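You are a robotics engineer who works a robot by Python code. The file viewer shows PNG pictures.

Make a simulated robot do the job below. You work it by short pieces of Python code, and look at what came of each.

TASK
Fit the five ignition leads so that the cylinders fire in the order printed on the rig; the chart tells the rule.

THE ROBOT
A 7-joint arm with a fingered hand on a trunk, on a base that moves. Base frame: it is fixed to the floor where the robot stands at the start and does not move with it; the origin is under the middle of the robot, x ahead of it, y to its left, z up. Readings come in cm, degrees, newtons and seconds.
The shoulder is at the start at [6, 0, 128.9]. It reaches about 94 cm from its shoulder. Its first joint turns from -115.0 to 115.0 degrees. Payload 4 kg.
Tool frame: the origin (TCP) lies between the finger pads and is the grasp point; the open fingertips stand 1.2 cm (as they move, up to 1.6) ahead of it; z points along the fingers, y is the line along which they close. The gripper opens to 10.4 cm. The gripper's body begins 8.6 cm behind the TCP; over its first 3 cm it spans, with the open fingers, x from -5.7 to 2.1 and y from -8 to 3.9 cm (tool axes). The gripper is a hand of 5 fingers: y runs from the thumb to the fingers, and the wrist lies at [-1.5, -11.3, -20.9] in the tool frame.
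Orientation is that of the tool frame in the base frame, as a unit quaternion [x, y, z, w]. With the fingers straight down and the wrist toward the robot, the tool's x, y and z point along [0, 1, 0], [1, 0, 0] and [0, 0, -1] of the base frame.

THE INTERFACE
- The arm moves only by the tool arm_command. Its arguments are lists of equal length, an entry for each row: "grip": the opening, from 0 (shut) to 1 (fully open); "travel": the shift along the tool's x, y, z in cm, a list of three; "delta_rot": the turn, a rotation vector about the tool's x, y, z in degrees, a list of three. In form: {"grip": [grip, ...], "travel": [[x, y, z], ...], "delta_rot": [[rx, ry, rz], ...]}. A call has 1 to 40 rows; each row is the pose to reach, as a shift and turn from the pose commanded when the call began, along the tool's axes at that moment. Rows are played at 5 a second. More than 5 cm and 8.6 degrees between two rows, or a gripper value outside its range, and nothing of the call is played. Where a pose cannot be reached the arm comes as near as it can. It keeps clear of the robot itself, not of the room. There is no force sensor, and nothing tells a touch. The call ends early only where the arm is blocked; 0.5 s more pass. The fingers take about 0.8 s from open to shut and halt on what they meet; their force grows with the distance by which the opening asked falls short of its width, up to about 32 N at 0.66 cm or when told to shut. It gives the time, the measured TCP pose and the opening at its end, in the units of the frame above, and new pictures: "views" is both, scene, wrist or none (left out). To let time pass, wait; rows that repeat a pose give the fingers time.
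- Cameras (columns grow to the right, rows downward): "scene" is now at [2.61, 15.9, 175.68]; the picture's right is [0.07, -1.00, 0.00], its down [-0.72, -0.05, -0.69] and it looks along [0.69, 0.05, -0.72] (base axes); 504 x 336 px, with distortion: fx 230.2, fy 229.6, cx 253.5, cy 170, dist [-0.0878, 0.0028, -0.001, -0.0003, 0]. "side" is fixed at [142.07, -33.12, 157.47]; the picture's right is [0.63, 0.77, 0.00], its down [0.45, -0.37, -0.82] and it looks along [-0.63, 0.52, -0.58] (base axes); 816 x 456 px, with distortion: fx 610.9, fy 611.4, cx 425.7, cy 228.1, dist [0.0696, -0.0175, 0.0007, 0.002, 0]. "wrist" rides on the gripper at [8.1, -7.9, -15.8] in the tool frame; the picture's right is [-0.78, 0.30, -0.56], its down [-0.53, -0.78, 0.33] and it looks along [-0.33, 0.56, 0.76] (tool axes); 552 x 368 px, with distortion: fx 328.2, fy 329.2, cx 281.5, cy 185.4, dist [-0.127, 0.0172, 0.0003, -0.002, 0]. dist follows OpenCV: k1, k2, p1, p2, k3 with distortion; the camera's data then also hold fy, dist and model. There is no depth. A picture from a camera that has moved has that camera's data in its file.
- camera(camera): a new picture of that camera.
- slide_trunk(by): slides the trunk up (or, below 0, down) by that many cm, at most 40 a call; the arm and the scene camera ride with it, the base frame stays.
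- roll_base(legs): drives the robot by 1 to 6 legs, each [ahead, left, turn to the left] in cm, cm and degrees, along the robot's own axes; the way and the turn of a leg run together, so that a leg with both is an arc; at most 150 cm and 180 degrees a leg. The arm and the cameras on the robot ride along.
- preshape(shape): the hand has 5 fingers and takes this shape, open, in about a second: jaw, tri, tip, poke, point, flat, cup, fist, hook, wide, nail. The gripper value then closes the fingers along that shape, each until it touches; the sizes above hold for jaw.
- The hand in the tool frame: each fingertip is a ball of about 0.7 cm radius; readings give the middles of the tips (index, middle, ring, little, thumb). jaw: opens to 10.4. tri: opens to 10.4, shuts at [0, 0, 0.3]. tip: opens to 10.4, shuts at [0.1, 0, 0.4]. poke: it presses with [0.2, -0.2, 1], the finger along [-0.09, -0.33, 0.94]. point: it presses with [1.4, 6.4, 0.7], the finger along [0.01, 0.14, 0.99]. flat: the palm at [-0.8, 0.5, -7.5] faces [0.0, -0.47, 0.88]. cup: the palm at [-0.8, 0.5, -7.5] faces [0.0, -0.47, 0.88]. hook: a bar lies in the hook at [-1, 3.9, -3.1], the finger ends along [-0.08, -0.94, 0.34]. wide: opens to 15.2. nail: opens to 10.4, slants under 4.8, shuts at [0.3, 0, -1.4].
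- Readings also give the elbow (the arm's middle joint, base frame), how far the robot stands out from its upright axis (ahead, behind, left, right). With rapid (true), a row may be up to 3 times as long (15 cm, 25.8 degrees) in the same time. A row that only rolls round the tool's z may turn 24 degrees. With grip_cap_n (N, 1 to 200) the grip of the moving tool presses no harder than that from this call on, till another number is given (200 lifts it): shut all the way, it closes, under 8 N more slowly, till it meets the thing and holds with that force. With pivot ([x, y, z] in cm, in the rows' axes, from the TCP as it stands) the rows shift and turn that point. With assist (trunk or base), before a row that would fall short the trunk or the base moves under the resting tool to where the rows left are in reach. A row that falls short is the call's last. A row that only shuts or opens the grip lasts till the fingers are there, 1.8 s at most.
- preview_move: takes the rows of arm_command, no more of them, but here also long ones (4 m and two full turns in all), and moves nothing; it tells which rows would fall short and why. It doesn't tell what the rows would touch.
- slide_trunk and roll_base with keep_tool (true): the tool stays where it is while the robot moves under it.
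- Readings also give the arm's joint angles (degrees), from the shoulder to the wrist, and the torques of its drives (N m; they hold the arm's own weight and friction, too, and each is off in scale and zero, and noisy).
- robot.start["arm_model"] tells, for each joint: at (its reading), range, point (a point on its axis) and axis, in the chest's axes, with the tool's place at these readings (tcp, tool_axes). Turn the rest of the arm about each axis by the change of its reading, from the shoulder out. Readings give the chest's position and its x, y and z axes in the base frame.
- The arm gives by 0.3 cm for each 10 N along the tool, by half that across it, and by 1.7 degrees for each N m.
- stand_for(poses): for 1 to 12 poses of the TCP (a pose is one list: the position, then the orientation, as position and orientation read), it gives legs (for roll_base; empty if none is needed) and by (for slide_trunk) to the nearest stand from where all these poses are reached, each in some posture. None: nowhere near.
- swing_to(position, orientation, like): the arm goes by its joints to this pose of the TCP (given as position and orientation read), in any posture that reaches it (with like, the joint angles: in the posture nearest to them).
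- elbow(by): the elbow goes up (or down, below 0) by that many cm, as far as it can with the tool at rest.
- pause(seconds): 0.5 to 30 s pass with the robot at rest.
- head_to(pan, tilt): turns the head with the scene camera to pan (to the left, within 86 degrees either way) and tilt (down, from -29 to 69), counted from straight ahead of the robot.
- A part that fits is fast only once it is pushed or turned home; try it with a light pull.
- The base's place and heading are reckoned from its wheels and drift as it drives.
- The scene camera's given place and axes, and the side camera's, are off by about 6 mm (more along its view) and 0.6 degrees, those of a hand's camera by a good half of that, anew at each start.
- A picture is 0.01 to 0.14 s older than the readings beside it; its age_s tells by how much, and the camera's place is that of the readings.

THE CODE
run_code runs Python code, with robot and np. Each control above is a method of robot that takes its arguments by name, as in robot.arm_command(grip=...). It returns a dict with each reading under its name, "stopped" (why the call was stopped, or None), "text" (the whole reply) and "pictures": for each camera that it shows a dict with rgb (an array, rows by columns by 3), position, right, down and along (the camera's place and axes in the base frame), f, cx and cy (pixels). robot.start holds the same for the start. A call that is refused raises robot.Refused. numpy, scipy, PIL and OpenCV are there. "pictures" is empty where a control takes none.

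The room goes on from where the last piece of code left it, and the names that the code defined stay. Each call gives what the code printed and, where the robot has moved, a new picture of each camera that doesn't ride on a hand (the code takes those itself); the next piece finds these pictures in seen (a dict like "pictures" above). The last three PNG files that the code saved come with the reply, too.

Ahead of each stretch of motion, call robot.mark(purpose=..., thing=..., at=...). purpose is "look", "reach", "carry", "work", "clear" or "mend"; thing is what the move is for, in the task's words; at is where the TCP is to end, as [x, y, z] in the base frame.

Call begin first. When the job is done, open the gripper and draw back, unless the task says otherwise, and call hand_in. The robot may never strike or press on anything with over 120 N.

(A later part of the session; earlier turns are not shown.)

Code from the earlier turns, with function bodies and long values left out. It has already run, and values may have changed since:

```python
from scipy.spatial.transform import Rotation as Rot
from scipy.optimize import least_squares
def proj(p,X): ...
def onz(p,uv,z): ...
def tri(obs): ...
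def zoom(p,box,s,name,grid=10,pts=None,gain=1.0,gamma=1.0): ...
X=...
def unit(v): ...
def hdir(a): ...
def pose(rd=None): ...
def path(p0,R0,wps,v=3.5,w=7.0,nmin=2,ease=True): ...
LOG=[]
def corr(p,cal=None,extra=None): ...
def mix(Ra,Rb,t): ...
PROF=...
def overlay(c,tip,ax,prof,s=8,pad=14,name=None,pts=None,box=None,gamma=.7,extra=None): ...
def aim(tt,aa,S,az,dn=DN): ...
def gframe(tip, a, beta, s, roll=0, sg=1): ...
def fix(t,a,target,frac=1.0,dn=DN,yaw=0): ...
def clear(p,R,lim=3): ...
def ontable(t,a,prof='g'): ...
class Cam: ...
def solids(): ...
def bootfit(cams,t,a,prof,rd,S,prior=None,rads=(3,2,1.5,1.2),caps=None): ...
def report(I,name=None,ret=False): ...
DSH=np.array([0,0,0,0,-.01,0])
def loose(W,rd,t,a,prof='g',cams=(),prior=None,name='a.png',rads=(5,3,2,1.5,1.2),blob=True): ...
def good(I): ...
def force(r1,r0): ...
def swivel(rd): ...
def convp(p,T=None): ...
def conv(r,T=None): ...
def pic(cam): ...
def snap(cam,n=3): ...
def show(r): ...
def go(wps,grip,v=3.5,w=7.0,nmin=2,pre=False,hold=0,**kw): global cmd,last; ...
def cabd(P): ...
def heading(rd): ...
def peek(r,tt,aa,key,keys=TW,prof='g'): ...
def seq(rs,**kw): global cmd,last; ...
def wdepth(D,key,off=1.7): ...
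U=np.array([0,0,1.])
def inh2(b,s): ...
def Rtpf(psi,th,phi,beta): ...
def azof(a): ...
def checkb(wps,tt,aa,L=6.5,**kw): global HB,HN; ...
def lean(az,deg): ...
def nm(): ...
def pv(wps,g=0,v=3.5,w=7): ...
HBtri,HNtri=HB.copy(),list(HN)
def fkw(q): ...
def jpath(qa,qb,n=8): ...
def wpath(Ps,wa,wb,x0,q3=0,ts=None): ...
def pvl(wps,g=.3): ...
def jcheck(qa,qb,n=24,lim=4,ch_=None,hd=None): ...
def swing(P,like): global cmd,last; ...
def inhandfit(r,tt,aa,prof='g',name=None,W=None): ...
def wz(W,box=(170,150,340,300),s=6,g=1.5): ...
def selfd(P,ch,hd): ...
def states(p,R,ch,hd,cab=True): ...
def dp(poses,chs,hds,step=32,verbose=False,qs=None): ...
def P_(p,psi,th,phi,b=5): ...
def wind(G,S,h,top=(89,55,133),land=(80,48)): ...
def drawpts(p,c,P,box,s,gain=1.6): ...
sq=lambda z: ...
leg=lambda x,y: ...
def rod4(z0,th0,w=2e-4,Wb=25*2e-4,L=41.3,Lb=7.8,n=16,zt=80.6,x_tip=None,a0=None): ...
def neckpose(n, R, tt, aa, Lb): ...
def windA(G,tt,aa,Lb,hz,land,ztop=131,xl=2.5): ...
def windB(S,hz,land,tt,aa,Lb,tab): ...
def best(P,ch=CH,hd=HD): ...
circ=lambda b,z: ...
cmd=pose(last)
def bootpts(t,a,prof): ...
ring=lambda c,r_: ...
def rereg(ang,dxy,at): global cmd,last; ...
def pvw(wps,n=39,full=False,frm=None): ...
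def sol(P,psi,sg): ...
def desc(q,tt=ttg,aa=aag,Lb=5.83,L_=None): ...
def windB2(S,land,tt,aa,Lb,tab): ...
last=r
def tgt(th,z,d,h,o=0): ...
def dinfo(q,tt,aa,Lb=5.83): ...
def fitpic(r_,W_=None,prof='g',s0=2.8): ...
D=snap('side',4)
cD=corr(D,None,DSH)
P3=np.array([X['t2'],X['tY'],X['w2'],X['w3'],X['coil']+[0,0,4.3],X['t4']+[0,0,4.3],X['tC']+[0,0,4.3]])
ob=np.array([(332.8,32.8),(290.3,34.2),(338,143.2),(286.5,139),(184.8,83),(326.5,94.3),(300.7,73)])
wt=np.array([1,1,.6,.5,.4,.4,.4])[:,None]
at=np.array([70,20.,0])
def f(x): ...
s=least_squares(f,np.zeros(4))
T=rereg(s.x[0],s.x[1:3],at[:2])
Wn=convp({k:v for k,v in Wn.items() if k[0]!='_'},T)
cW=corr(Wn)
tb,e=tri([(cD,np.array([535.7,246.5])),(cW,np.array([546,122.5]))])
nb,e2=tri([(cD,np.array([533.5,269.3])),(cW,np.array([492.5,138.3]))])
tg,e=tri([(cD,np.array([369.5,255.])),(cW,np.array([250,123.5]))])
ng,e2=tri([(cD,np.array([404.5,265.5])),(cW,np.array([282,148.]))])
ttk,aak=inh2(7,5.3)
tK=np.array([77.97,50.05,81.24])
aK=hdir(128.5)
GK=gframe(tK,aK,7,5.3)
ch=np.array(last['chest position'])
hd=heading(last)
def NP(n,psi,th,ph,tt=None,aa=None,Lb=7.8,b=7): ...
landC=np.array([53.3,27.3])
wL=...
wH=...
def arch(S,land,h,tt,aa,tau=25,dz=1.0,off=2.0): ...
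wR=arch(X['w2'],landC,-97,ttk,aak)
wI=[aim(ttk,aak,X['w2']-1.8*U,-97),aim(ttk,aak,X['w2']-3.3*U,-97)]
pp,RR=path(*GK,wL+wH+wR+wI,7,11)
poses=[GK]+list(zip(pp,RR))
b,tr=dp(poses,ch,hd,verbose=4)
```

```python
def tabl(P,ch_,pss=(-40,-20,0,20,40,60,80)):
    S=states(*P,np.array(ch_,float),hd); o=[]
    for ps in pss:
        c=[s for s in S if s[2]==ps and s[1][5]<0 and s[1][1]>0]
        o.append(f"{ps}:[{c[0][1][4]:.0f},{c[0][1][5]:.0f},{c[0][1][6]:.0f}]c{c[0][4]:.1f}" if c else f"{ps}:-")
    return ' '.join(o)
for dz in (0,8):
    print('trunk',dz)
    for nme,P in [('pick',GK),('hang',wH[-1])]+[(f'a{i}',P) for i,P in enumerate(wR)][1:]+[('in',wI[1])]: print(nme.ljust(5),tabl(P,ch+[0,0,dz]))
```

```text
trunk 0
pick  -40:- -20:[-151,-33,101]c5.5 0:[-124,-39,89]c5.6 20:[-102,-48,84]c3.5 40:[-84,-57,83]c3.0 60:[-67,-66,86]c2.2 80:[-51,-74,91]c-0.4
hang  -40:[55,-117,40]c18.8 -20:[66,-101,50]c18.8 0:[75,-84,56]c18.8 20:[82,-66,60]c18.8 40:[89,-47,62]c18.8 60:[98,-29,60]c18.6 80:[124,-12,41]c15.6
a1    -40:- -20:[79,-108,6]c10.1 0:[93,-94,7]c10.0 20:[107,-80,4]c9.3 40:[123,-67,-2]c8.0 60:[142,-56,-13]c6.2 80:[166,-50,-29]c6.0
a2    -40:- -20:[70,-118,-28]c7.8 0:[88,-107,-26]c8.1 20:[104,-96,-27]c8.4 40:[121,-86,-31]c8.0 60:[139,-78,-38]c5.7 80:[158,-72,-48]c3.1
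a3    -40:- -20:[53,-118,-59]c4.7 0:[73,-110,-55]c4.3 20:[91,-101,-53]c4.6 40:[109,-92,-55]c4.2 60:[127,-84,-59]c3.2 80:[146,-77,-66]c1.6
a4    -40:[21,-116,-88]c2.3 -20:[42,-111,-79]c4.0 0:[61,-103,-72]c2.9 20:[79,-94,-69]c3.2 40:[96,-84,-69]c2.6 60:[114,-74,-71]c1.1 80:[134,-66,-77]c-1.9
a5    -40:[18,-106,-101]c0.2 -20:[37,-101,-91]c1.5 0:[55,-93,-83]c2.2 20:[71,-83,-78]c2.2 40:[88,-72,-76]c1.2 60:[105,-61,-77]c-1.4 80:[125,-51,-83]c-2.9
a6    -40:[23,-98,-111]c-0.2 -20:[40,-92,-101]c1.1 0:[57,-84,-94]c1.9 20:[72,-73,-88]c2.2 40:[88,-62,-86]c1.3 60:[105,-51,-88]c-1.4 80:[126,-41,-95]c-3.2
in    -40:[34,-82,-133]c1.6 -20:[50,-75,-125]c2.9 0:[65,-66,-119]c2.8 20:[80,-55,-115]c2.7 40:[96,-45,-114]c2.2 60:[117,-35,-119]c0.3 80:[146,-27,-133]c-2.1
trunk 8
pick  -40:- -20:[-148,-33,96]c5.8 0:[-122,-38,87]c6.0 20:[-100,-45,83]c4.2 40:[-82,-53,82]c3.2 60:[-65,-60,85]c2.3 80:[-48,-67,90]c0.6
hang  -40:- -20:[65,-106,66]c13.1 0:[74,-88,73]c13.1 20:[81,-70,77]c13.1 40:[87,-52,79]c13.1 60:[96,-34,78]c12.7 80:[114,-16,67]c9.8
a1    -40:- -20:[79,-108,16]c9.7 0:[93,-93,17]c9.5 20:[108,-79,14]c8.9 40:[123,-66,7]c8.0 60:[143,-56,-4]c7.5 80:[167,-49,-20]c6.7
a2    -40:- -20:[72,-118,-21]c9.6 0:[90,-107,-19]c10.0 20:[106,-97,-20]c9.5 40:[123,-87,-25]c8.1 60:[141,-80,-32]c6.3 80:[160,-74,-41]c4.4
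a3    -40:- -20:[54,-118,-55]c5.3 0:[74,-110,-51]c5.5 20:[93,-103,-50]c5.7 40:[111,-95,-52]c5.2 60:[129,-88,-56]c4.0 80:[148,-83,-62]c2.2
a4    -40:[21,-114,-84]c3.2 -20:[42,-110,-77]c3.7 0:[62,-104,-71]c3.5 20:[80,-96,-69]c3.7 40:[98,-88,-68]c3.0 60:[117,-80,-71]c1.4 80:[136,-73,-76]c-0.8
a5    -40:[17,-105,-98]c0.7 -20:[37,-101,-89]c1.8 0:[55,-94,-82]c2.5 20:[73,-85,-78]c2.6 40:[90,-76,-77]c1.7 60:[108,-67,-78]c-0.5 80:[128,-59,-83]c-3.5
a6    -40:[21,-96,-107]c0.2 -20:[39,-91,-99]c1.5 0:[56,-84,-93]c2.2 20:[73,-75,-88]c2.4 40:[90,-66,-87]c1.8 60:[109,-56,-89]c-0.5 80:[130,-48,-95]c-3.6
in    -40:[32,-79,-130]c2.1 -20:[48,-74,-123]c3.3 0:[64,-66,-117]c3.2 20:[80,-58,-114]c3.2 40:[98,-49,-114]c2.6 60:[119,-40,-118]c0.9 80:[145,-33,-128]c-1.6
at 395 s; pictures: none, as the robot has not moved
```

```python
qn=np.array(last['joint angles'])
for dz in (5,9,14):
    Pp=(GK[0]+[0,0,dz],GK[1]); qb=sol(Pp,5,-1); print(dz,qb.round()); jcheck(qn,qb,lim=7)
    print('   ',[fkw(qn+(qb-qn)*t)[0].round().astype(int).tolist() for t in np.linspace(0,1,7)])
Pp=(GK[0]+[0,0,5],GK[1]); qb=sol(Pp,5,1); print(qb.round()); jcheck(qn,qb,lim=7)
```

```text
5 [ -15.   72.   -5.   60. -120.  -42.   90.]
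ends [ 64.  25. 119.] [81. 46. 87.] sink 0.0 dev 20.5 {'table': (5.1, 'mtip', 24), 'block': (3.2, 'palm', 24), 'plate': (6.9, 'ttip', 24), 'chart': (5.6, 'arm', 17)}
    [[64, 25, 119], [74, 27, 121], [83, 33, 120], [89, 41, 114], [90, 48, 105], [86, 50, 95], [81, 46, 87]]
9 [ -16.   67.   -5.   62. -122.  -44.   93.]
ends [ 64.  25. 119.] [81. 46. 91.] sink 0.0 dev 20.3 {'block': (5.0, 'ldip', 24), 'chart': (6.2, 'arm', 19)}
    [[64, 25, 119], [74, 27, 122], [83, 33, 121], [89, 41, 116], [89, 48, 108], [86, 50, 99], [81, 46, 91]]
14 [ -16.   62.   -6.   64. -126.  -47.   97.]
ends [ 64.  25. 119.] [81. 46. 96.] sink 0.0 dev 20.3 {}
    [[64, 25, 119], [74, 27, 122], [83, 33, 123], [88, 42, 119], [89, 49, 112], [86, 51, 103], [81, 46, 96]]
[-15.  72.  -5.  60.  60.  42. -90.]
ends [ 64.  25. 119.] [81. 46. 87.] sink 0.0 dev 11.3 {'table': (5.1, 'mtip', 24), 'block': (3.2, 'palm', 24), 'plate': (6.9, 'ttip', 24), 'chart': (5.6, 'arm', 17)}
at 395 s; pictures: none, as the robot has not moved
```

```python
for ps in (-10,15,25):
  for dz,dx in ((6,0),(10,1.5)):
    Pp=(GK[0]+[dx,0,dz],GK[1]); qb=sol(Pp,ps,-1); print(ps,dz,qb.round(),end=' '); jcheck(qn,qb,lim=5)
```

```text
-10 6 [  -7.   71.   10.   61. -139.  -37.   98.] ends [ 64.  25. 119.] [81. 46. 88.] sink 0.0 dev 18.2 {'block': (3.9, 'palm', 24)}
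-10 10 [  -8.   69.   11.   58. -144.  -41.  105.] ends [ 64.  25. 119.] [83. 46. 92.] sink 0.0 dev 19.0 {}
15 6 [ -21.   72.  -16.   61. -110.  -47.   88.] ends [ 64.  25. 119.] [81. 46. 88.] sink 0.0 dev 21.8 {'block': (3.9, 'palm', 24)}
15 10 [ -21.   69.  -16.   58. -114.  -50.   94.] ends [ 64.  25. 119.] [83. 46. 92.] sink 0.0 dev 22.8 {}
25 6 [ -26.   73.  -26.   61. -100.  -52.   86.] ends [ 64.  25. 119.] [81. 46. 88.] sink 0.0 dev 23.2 {'block': (3.9, 'palm', 24), 'chart': (4.5, 'arm', 24)}
25 10 [ -26.   71.  -26.   58. -104.  -55.   92.] ends [ 64.  25. 119.] [83. 46. 92.] sink 0.0 dev 24.2 {}
at 395 s; pictures: none, as the robot has not moved
```

```python
robot.mark(purpose='mend',thing='fallen red lead: take it by its black boot',at=GK[0].round(1).tolist())
r=conv(robot.preshape(shape='tri')); r['cmd']=cmd; last=r; LOG.append(r); show(r); print()
Pp=(GK[0]+[0,0,6],GK[1]); qb=sol(Pp,-10,-1)
r=swing(Pp,qb); print(swivel(r))
W=pic('wrist'); D=snap('side',3); z=81.24
t1,a1=loose(W,r,tK,aK,'b',prior=lambda t,a:np.r_[(t[2]-z)/.03,a[2]/.02],name=None)
t2_,a2_=loose(W,r,t1,a1,'b',prior=lambda t,a:np.r_[a[2]/.05],name=None,rads=(2,1.5,1.2))
t3_,a3_=loose(W,r,t1,a1,'b',cams=[D],prior=lambda t,a:np.r_[a[2]/.05],name=nm(),rads=(2,1.5,1.2)); print(azof(a1),azof(a3_))
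```

```text
t 395.9 pos [64.42, 24.84, 118.48] w 9.62  q [-63, 25, -58, 119, 102, -10, 105] elbow [28.0, 57.0, 152.0] tips [[0.88, 5.7, 0.29], [-0.96, 5.4, 0.57], [0.05, -5.29, 0.29]]
t 402.4 pos [81.18, 45.79, 87.38] w 9.57  q [-9, 70, 8, 61, -136, -38, 97] elbow [49.0, 39.0, 132.0] tips [[0.94, 5.97, 0.27], [-0.78, 5.85, 0.36], [0.02, -6.02, 0.09]] err [-0.11 -0.09 -0.13] [-0.1  0.3 -0. ] None
-6
boot [78.17 50.25 81.25] [-0.623  0.783 -0.01 ] [(150, 1.0)] table 0.04 | in tool [4.57 0.45 6.75] [ 0.991 -0.     0.134] at x=0 [0.   0.45 6.13] s 4.61
boot [78.01 50.17 81.71] [-0.639  0.768  0.05 ] [(150, 0.95)] table 0.14 | in tool [4.65 0.27 6.29] [ 0.997 -0.023  0.075] at x=0 [0.   0.38 5.94] s 4.66
boot [77.98 50.15 81.81] [-0.64   0.766  0.054] [(148, 0.95), (38, 0.76)] table 0.22 | in tool [4.67 0.23 6.2 ] [ 0.997 -0.024  0.071] at x=0 [0.   0.35 5.86] s 4.69
128.50515467263037 129.86122007691208
at 403 s; pictures: scene, side, p66.png
```

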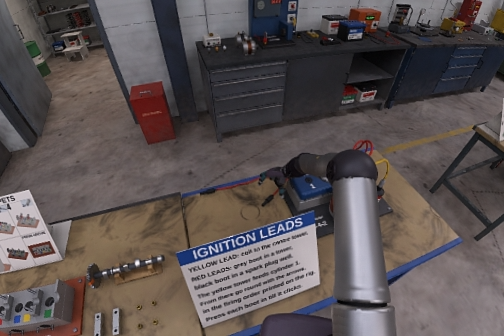

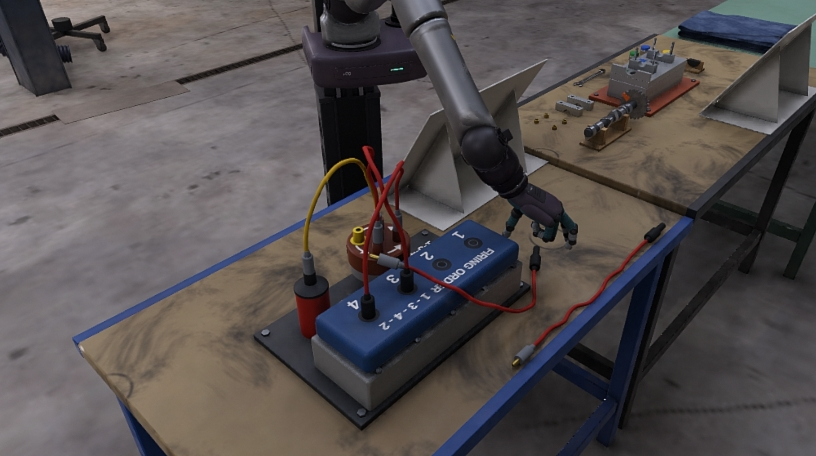

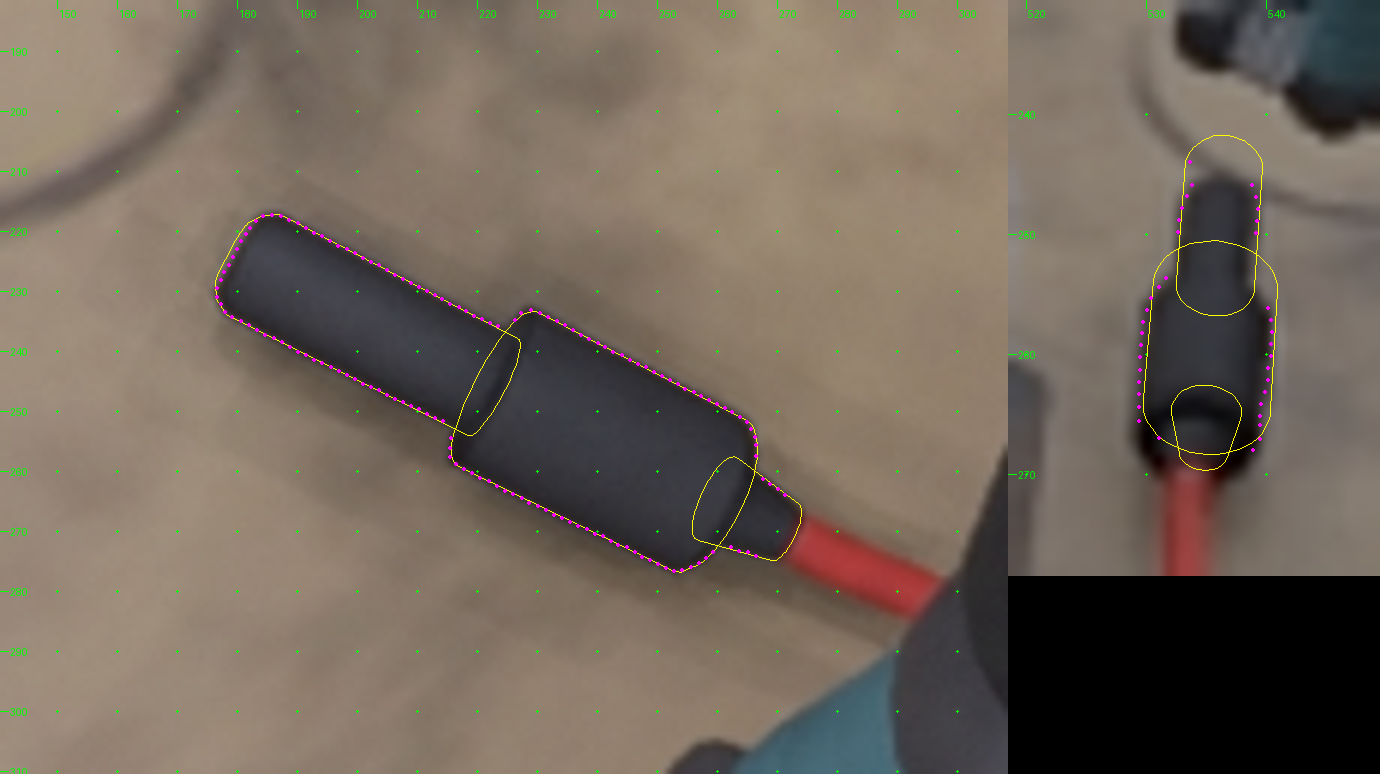

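```python
tK=np.array([78.17,50.25,81.24]); GK=gframe(tK,aK,7,5.25); GK=(GK[0]+[.02,.03,-.08],GK[1]); print(GK[0])
pp,RR=path(*cmd,[(GK[0]+[0,0,2],GK[1]),GK],v=1.3); gs=np.interp(pp[:,2],[81.5,83,87],[.3,.4,.8]); print(len(pp),gs.round(2))
r=seq([(a_,b_,g) for a_,b_,g in zip(pp,RR,gs)]+[(*GK,.29),(*GK,.29),(*GK,0)],grip_cap_n=15,views='wrist'); print(r['fingertips'])
tt0,aa0,im=fitpic(r,prof='b',s0=5.25); im.save(nm())
t,a=loose(r['pictures']['wrist'],r,tK,aK,'b',prior=lambda t,a:np.r_[(t[2]-81.24)/.1,a[2]/.03],name=None)
```

```text
[81.47868551 46.14555567 81.42798746]
7 [0.8  0.72 0.61 0.49 0.38 0.32 0.3 ]
t 409.0 pos [81.33, 46.17, 81.49] w 1.73  q [-9, 79, 9, 56, -136, -35, 94] elbow [50.0, 38.0, 127.0] tips [[0.96, 1.47, 0.44], [-0.92, 1.48, 0.33], [0.01, -1.49, 0.17]] err [-0.15  0.02  0.06] [ 0.   0.2 -0. ]
[[0.96, 1.47, 0.44], [-0.92, 1.48, 0.33], [-2.5, -0.68, -6.15], [-3.53, -0.8, -6.73], [0.01, -1.49, 0.17]]
409.0 [ 5.36 -0.18  0.63] pitch 6.1 yaw -2.2 at0 [0.   0.03 0.06] [(141, 0.96)] px [198.1 197.4] [272.1 234.8]
boot [77.96 50.31 81.29] [-0.651  0.759  0.009] [(149, 0.91)] table -0.0 | in tool [ 5.27 -0.06  0.86] [ 0.993 -0.037  0.116] at x=0 [0.   0.13 0.24] s 5.31
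at 409 s; pictures: scene, side, p67.png
```

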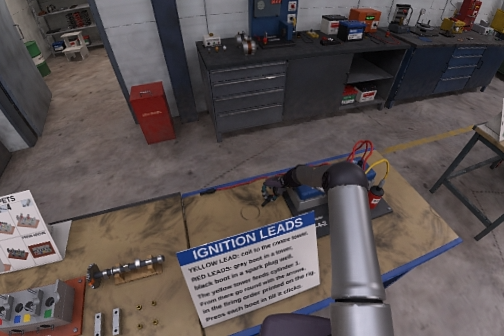

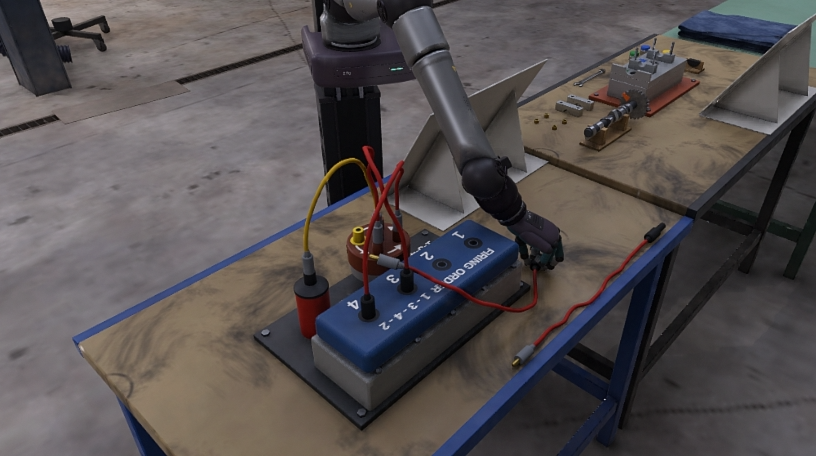

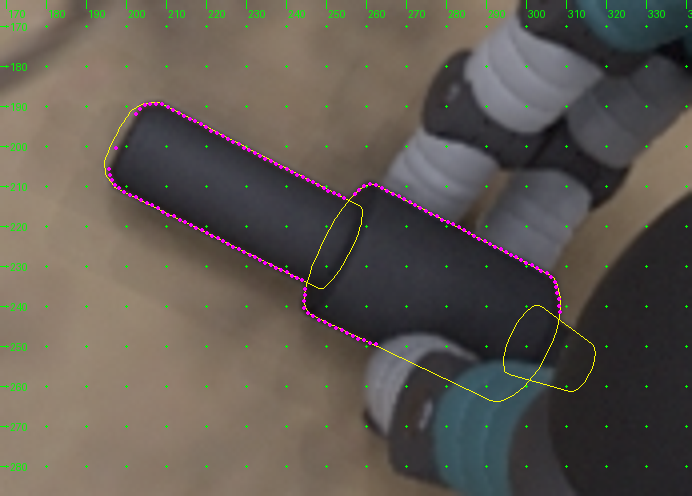

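```python
ttk,aak=np.array([5.3,0,.8]),unit(np.array([.993,-.01,.115]))
wL=[NP((82.9,44,84),127,-4,0),NP((83.3,44.5,91),112,-18,0),NP((84,45,102),101,-41,3),NP((84,45,116),98,-62,14),NP((83,43,130),95,-77,36),NP((81,38,138),95,-85,62)]
wH=[NP((73,32,141.5),95,-90,98),NP((59.5,28,140),95,-90,124),NP(np.r_[landC+[.4,0],132],-13,-90,21),NP(np.r_[landC+[1.2,-.2],126.8],-13,-87,22)]
wR=arch(X['w2'],landC,-101,ttk,aak); wI=[aim(ttk,aak,X['w2']-1.8*U,-101),aim(ttk,aak,X['w2']-4.3*U,-101)]
txt=pvw(wL+wH+wR+wI)[0]; print(txt); n,t_=pv(wL,0,v=2.8,w=6); print(n,t_)
if 'every' in txt and 'every' in t_:
    robot.mark(purpose='carry',thing="red lead's black boot to well 2",at=wI[0][0].round(1).tolist())
    r=go(wL,0,v=2.8,w=6,views='wrist'); print('psi',swivel(r)); tt1,aa1,im=fitpic(r,prof='b',s0=5.3); im.save(nm())
```

```text
every row is in reach
26 every row is in reach
t 414.9 pos [80.84, 38.23, 140.26] w 1.54  q [14, 20, 28, 100, -16, -34, 94] elbow [26.0, 40.0, 153.0] tips [[0.76, 1.43, 0.43], [-0.92, 1.48, 0.33], [-0.02, -1.44, 0.28]] err [ 0.07  0.06 -0.17] [-0.1  0.2 -0.2]
psi -9
414.9 [ 5.3  -0.06  1.13] pitch 7.5 yaw -0.6 at0 [ 0.   -0.    0.43] [(147, 0.94)] px [198.8 196.9] [271.4 234.5]
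at 415 s; pictures: scene, side, p68.png
```

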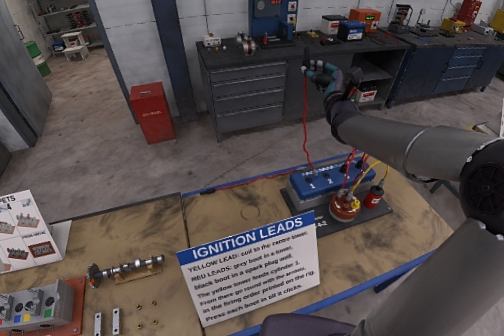

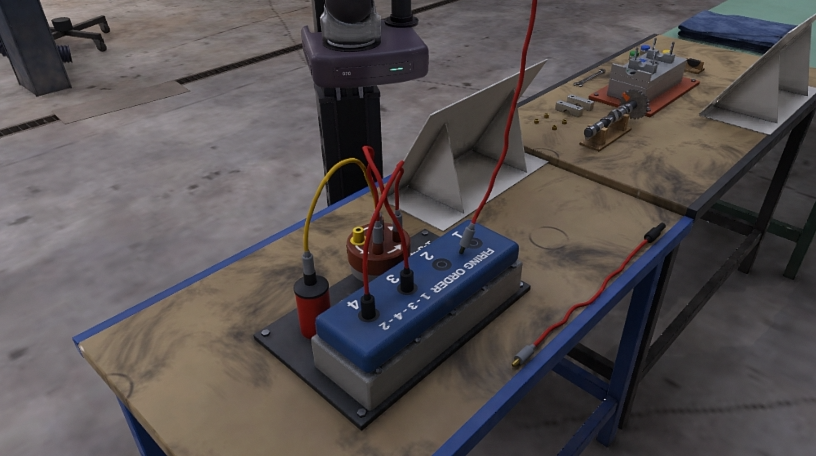

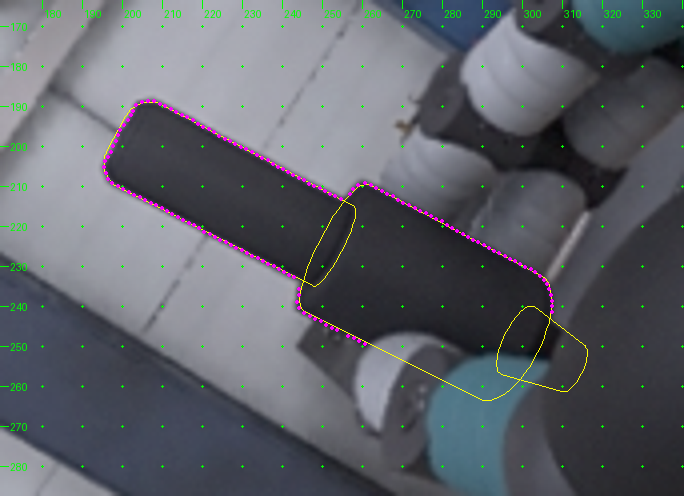

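```python
wH=[NP((80,31,139),95,-88,80),NP((76,29,141.5),95,-90,98),NP((61,28.3,140.5),95,-90,122),NP(np.r_[landC+[1.2,.1],133.5],-13,-90,20),NP(np.r_[landC+[.4,0],128.5],-13,-90,22),NP(np.r_[landC+[2.6,-.5],126.6],-13,-84,25)]
n,t_=pv(wH,0,v=2.2,w=5.5); print(n,t_)
if 'every' in t_:
    r=go(wH,0,v=2.2,w=5.5,views='wrist'); print('psi',swivel(r)); tt1,aa1,im=fitpic(r,prof='b',s0=5.3); im.save(nm())
```

```text
24 every row is in reach
t 420.7 pos [56.12, 27.19, 129.1] w 1.54  q [-10, 13, 18, 128, 77, -88, 50] elbow [24.0, 45.0, 154.0] tips [[0.76, 1.43, 0.43], [-0.93, 1.5, 0.39], [-0.02, -1.44, 0.28]] err [0.08 0.26 0.06] [ 0.2  0.  -0. ]
psi -6
420.7 [ 5.34 -0.21  0.68] pitch 5.3 yaw -2.9 at0 [0.   0.06 0.19] [(149, 0.99)] px [198.  198.3] [271.5 234.8]
at 421 s; pictures: scene, side, p69.png
```

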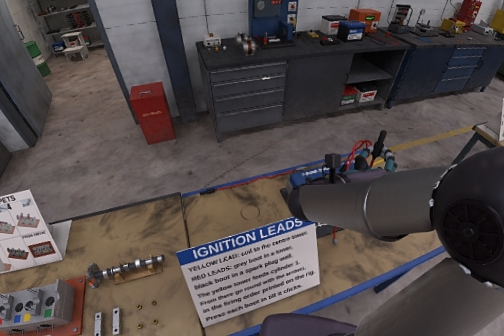

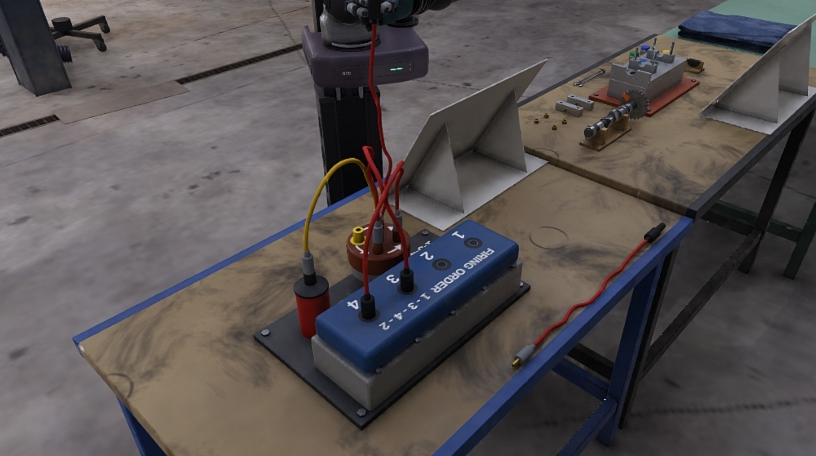

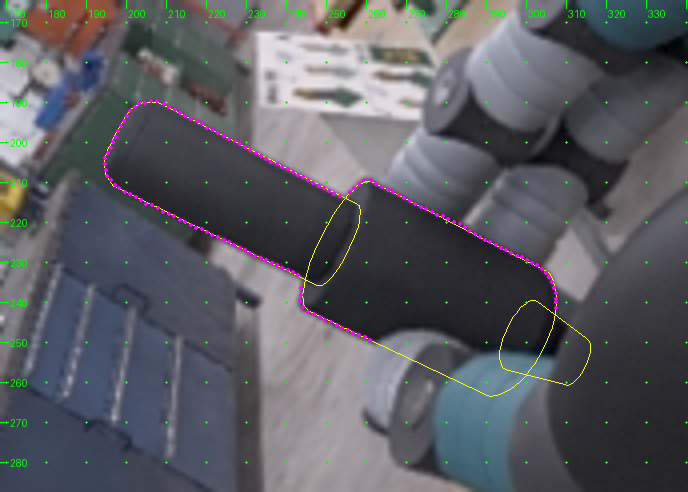

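```python
Sx=snap('scene',3); cS=corr(Sx); print(proj(cS,np.r_[landC,80.3]).round(1))
zoom(Sx,(300,200,380,270),12,nm(),grid=5,gain=1.4,pts=proj(cS,np.array([np.r_[landC,80.3]])))
```

```text
[332. 248.]
at 421 s; pictures: p70.png
```

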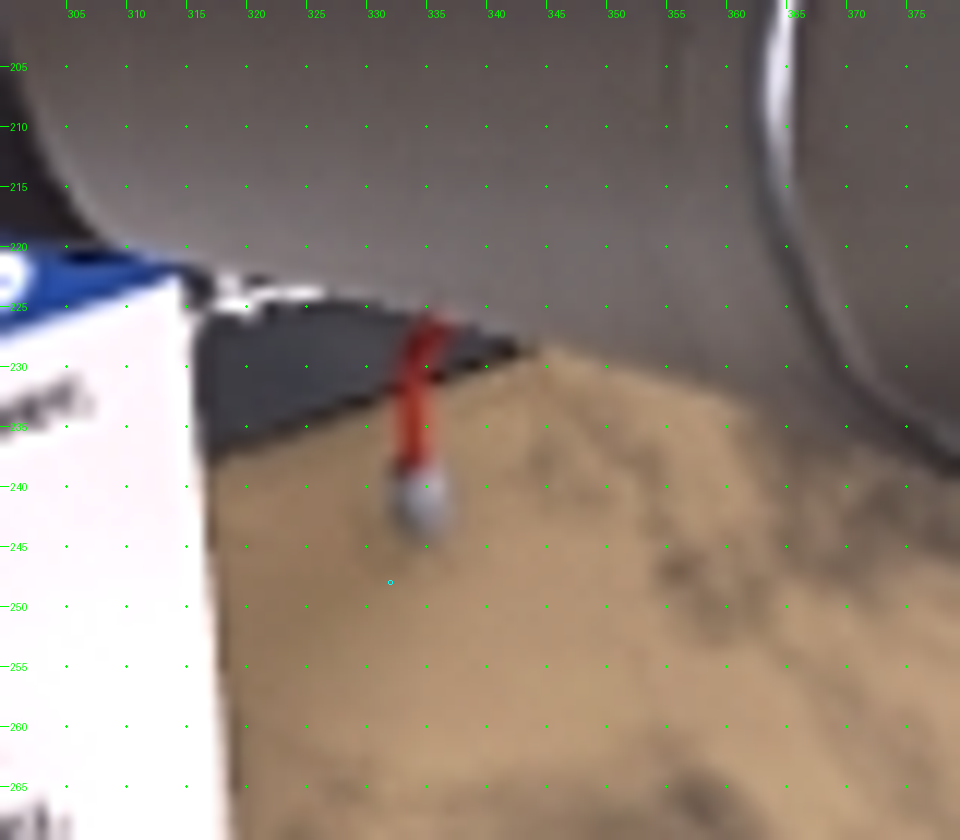

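```python
landC=onz(cS,(335,245.5),80.3)[:2]; print(landC.round(1))
ttk,aak=np.array([5.32,-.12,.8]),unit(np.array([.993,-.03,.11]))
wR=arch(X['w2'],landC,-101,ttk,aak,tau=25,dz=1.3)
n,t_=pv(wR,0,v=2.4,w=6.5); print(n,t_)
if 'every' in t_:
    r=go(wR[:5],0,v=2.4,w=6.5,views='wrist'); ps=swivel(r); print('psi',ps); tt1,aa1,im=fitpic(r,prof='b',s0=5.3); im.save(nm())
    if ps<36 and r['gripper_width']>1.2 and np.linalg.norm(tt1-ttk)<.9:
        r=go(wR[5:],0,v=1.8,w=6,views='wrist'); print('psi',swivel(r)); I=peek(r,ttk,aak,'w2',[],'b'); print(good(I)); report(I,nm())
```

```text
[54.  25.7]
28 every row is in reach
t 426.1 pos [78.2, 23.72, 107.38] w 1.57  q [-26, 76, -5, 62, 70, -98, -70] elbow [51.0, 48.0, 128.0] tips [[0.79, 1.46, 0.41], [-0.79, 1.56, 0.37], [-0.02, -1.44, 0.28]] err [-0.03 -0.    0.09] [-0.1  0.2 -0.1]
psi 3
426.1 [5.6  0.03 1.27] pitch 10.1 yaw -0.4 at0 [0.   0.07 0.27] [(142, 0.84)] px [198.1 197.9] [271.1 234.3]
t 428.1 pos [78.5, 22.21, 98.56] w 1.58  q [-24, 79, -5, 68, 65, -81, -92] elbow [51.0, 47.0, 126.0] tips [[0.79, 1.46, 0.41], [-0.79, 1.58, 0.33], [-0.05, -1.52, 0.16]] err [ 0.08  0.18 -0.04] [ 0.  -0.1  0.1]
psi 6
False
t 428.1 tip [ 0.04 -0.31  1.02] ax [ 0.43  -0.095 -0.898] | wrist only [-0.2  -0.22  1.11] [ 0.4  -0.08 -0.91] q [(9, 0.78), (73, 1.0)] 
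   in tool [ 5.53 -0.17  1.22] pitch 7.8 yaw -0.6 s 5.64 off [-0.03 -0.11  0.19] cam None dt 0.28
at 428 s; pictures: scene, side, p71.png, p72.png
```

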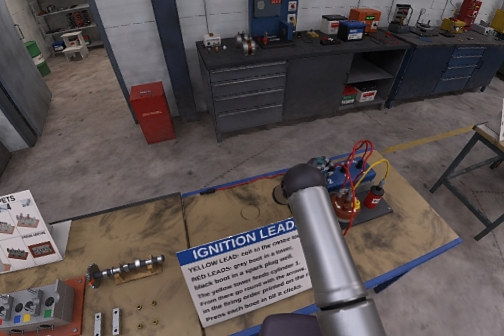

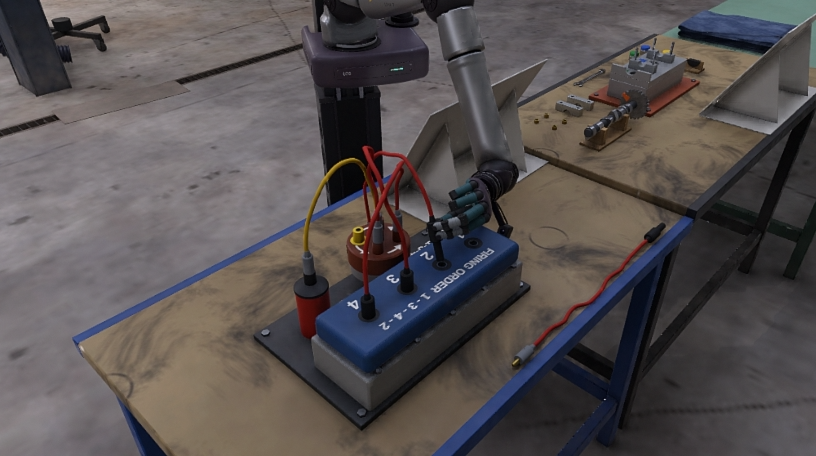

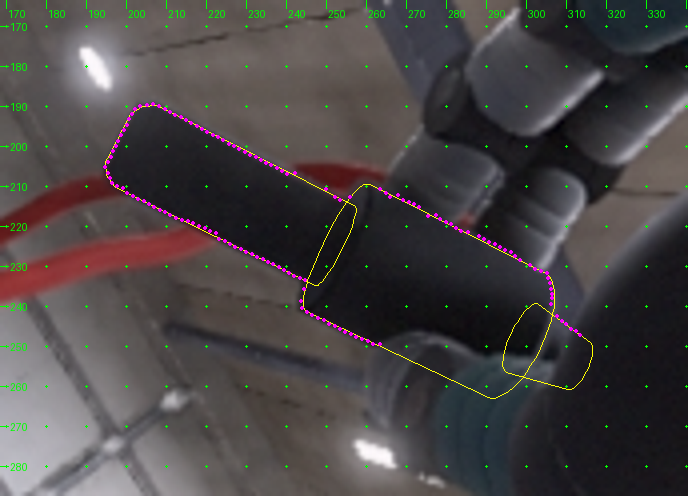

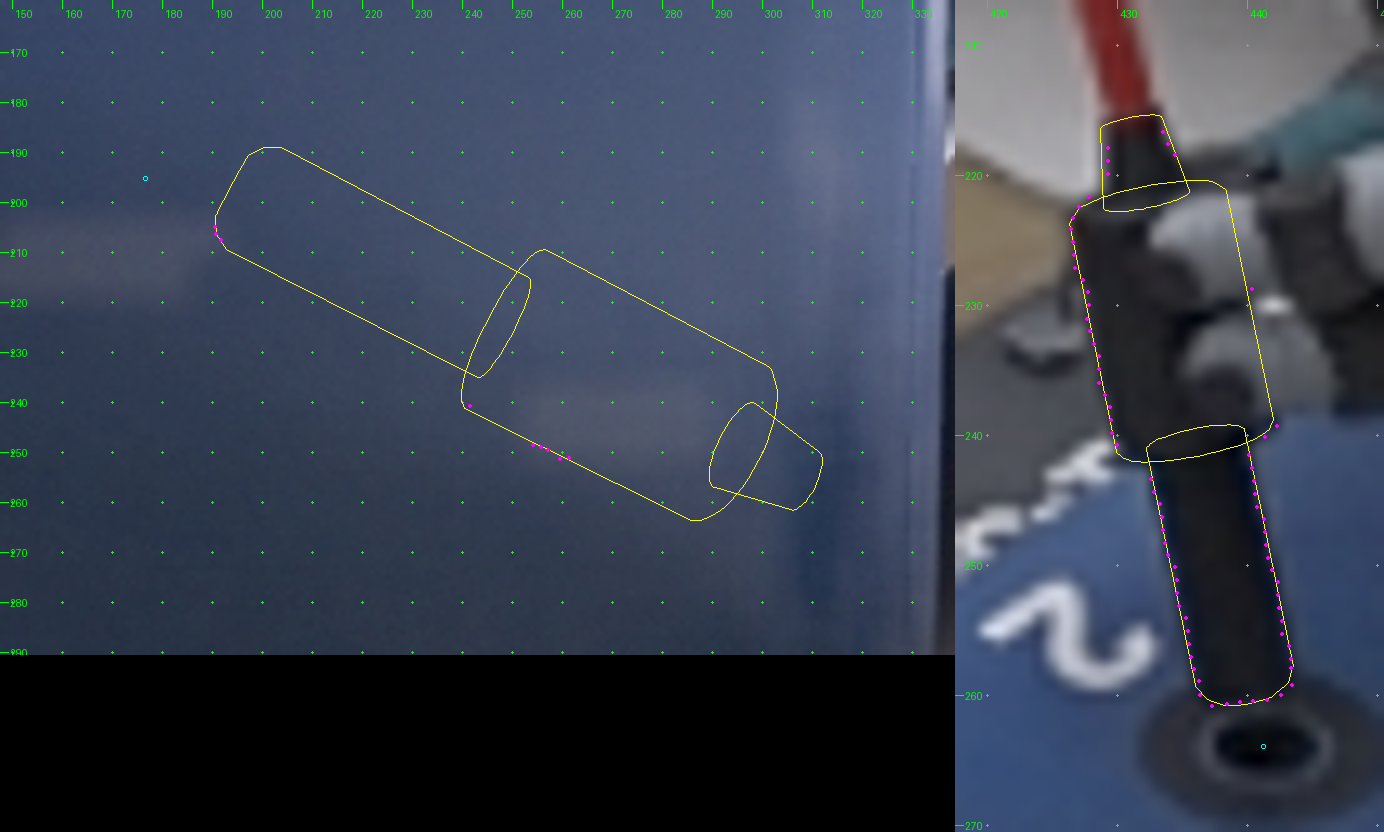

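```python
def sidefit(r,tt,aa,key,prof='b',D=None,sg=(.17,.17,.15),name=None,show_=True):
    D=snap('side',2) if D is None else D; c=Cam(corr(D,None,DSH)); p,R=pose(r); p=(p+r['cmd'][0])/2; R=mix(R,r['cmd'][1],.5); t0,a0=p+R@tt,R@aa
    def prior(t,a): return np.r_[((t-3*a)-(t0-3*a0))/np.array(sg),(a-a0)/.05]
    S=solids(); t,a,q=bootfit([c],t0,a0,prof,r,S,prior,rads=(1.6,1.6,1.6,1.2,1.2))
    print('kin tip',(t0-X[key]).round(2),a0.round(3),'| side',(t-X[key]).round(2),a.round(3),q)
    im=overlay(c.out(),t,a,PROF[prof],s=13,pad=10,pts=c.pts,extra=X[key])
    if name: im.save(name)
    return dict(t=t,a=a,t0=t0,a0=a0,q=q,im=im,r=r,tt=R.T@(t-p),aa=R.T@a)
ttk,aak=np.array([5.38,-.1,.88]),unit(np.array([.993,-.025,.12]))
J=sidefit(r,ttk,aak,'w2',name=nm()); print(J['tt'].round(2),J['aa'].round(3))
p,R=pose(r); ft=p+np.array(r['fingertips'])@R.T; D=snap('side',3)
drawpts(D,corr(D,None,DSH),[(ft,'yellow'),(ring(X['w2'],.85),'cyan'),([p+R@[8.6,-8.4,-16.5]],'red')],(410,170,530,280),10,1.5).save(nm())
```

```text
kin tip [0.08 0.01 1.23] [ 0.421 -0.077 -0.904] | side [ 0.03 -0.3   1.04] [ 0.414 -0.083 -0.906] [(74, 0.99)]
[ 5.52 -0.17  1.21] [ 0.991 -0.031  0.128]
at 428 s; pictures: p73.png, p74.png
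```

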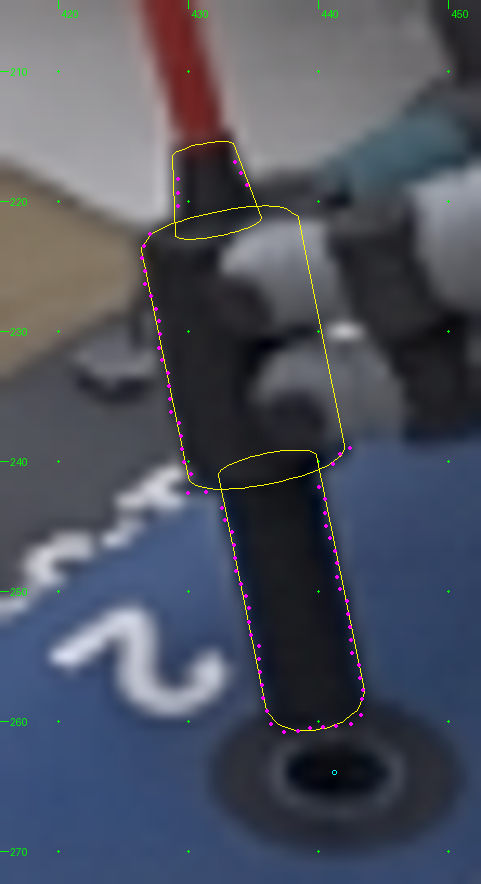

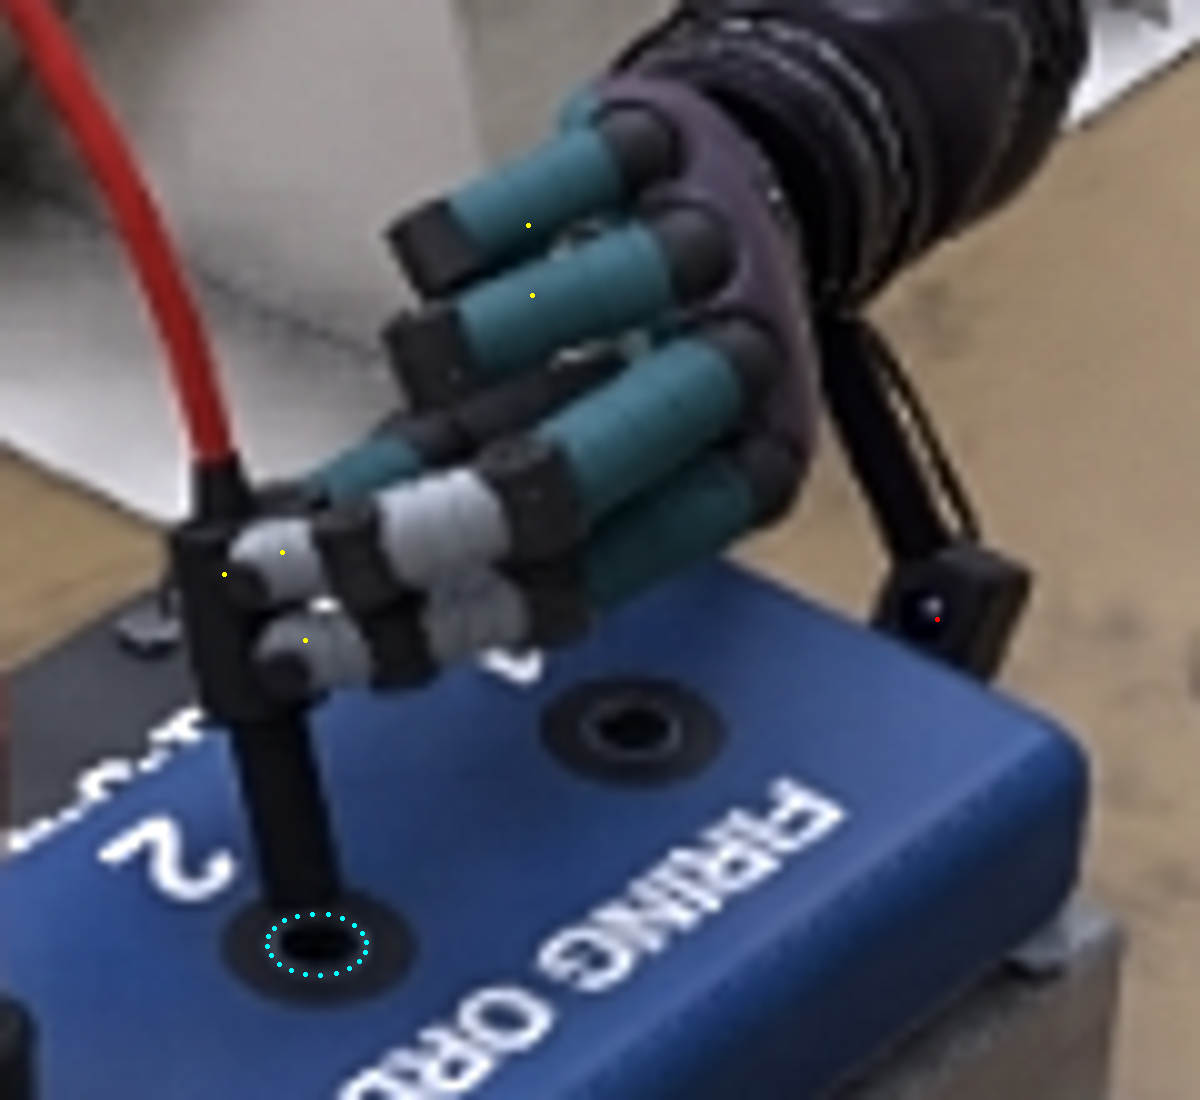

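```python
rfree=r; t_=X['w2']+[-.04,-.25,.98]; a_=J['a']; psA=azof(X['w2'][:2]-landC)
w_=[fix(t_,a_,X['w2']+[0,0,.2],1,dn=lean(psA,21)),fix(t_,a_,X['w2']+[0,0,-.25],1,dn=lean(psA,16)),fix(t_,a_,X['w2']+[0,0,-.8],1,dn=lean(psA,9))]
for P in w_: print(clear(*P,2.5))
p,R=cmd; ttk,aak=R.T@(t_-p),R.T@a_
r=go(w_,0,v=.45,w=2.6); print(force(r,rfree).round(1)); J2=sidefit(r,ttk,aak,'w2',name=nm())
```

```text
{'block': (2.1, 'cam')}
{'block': (2.2, 'cam')}
{'block': (2.3, 'cam')}
t 430.4 pos [79.92, 21.96, 97.15] w 1.57  q [-23, 77, -3, 66, 68, -72, -109] elbow [51.0, 47.0, 127.0] tips [[0.79, 1.46, 0.41], [-0.94, 1.58, 0.4], [-0.07, -1.49, 0.22]] err [-0.02  0.01 -0.11] [ 0.2 -0.2 -0. ]
[-0.8 -0.5  0.6]
kin tip [-0.    0.01 -0.85] [ 0.156 -0.023 -0.988] | side [ 0.14 -0.03 -0.88] [ 0.188 -0.031 -0.982] [(59, 0.93)]
at 431 s; pictures: scene, side, p75.png
```

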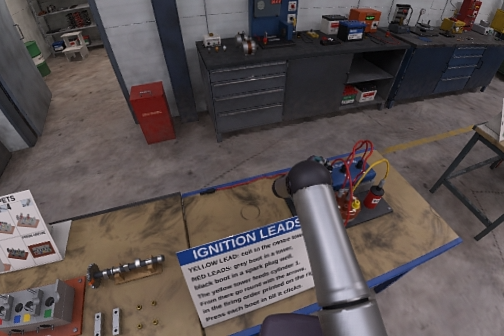

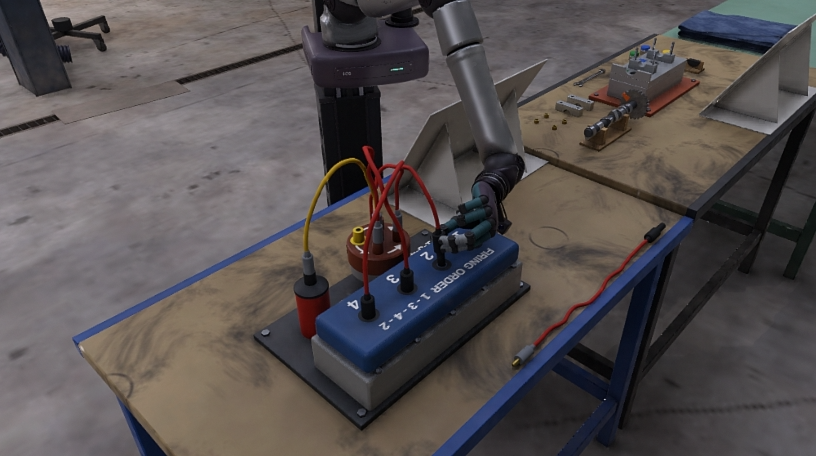

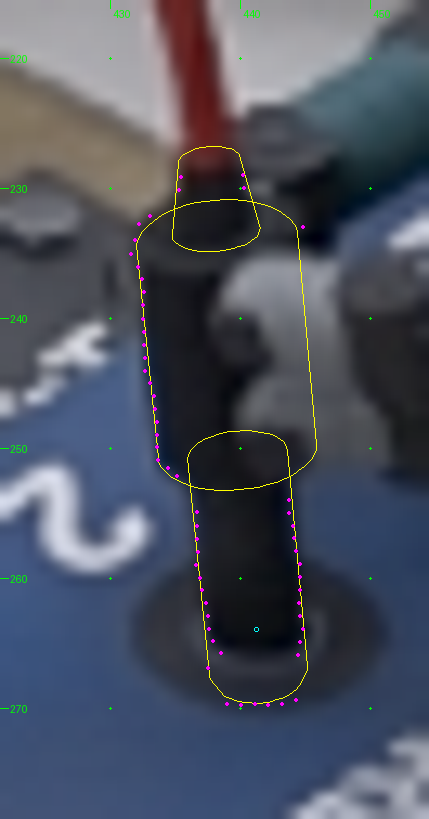

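```python
robot.mark(purpose='work',thing="red lead's black boot: press into well 2",at=[80.8,21.8,94.6])
p,R=cmd; t_=p+R@ttk; a_=R@aak
w_=[fix(t_,a_,X['w2']+[0,0,-1.3],1,dn=lean(psA,3)),fix(t_,a_,X['w2']+[0,0,-2.1],1)]
print(clear(*w_[-1],2.5))
r=go(w_,0,v=.5,w=2.6); print(force(r,rfree).round(1)); J3=sidefit(r,ttk,aak,'w2',name=nm()); print(wdepth(snap('side',3),'w2'))
```

```text
{'block': (2.0, 'itip')}
t 432.3 pos [80.87, 21.9, 96.54] w 1.51  q [-22, 78, -1, 62, 71, -68, -121] elbow [51.0, 46.0, 127.0] tips [[0.83, 1.42, 0.42], [-0.81, 1.57, 0.38], [-0.18, -1.55, 0.18]] err [0.05 0.09 0.53] [-0.3 -0.1 -0.2]
[-1.7 -0.3  7.6]
kin tip [ 0.03  0.03 -1.83] [ 0.    -0.003 -1.   ] | side [-0.11  0.16 -1.64] [ 0.003 -0.001 -1.   ] [(51, 0.84)]
(np.float64(1.72), np.float64(236.98))
at 432 s; pictures: scene, side, p76.png
```

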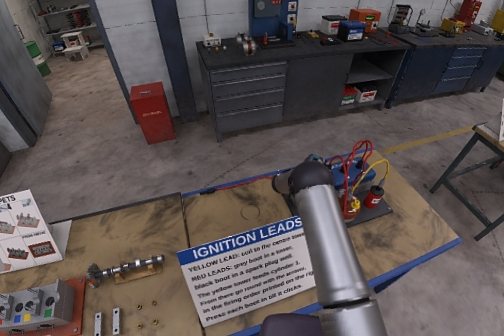

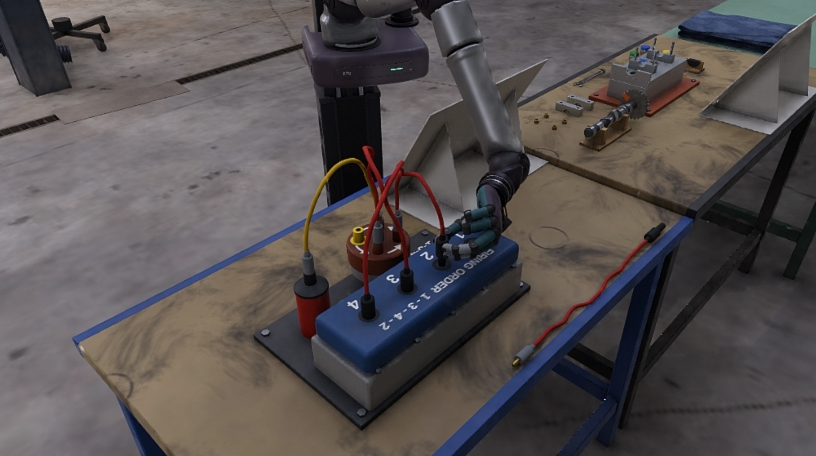

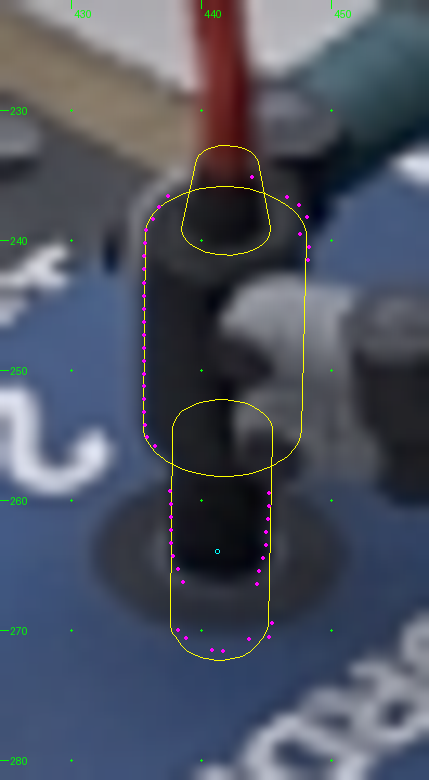

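```python
p,R=cmd
r=go([(p+[-.12,-.08,-2.75],R)],0,v=.55,hold=1,grip_cap_n=20); print(force(r,rfree).round(1)); D=snap('side',4); print(wdepth(D,'w2'),wdepth(D,'w3'),wdepth(D,'w4'))
zoom(D,(390,215,490,300),11,nm(),grid=10,gain=1.6)
```

```text
t 434.6 pos [80.71, 21.92, 94.25] w 1.49  q [-22, 82, -2, 59, 70, -68, -120] elbow [51.0, 46.0, 125.0] tips [[0.83, 1.11, 0.35], [-0.97, 1.39, 0.28], [-1.39, -1.57, 0.01]] err [0.01 0.19 0.99] [-0.6 -0.6 -0.1]
[-4.2  1.7 14.2]
(np.float64(2.11), np.float64(238.87)) (np.float64(3.28), np.float64(267.69)) (np.float64(3.29), np.float64(293.54))
at 435 s; pictures: scene, side, p77.png
```

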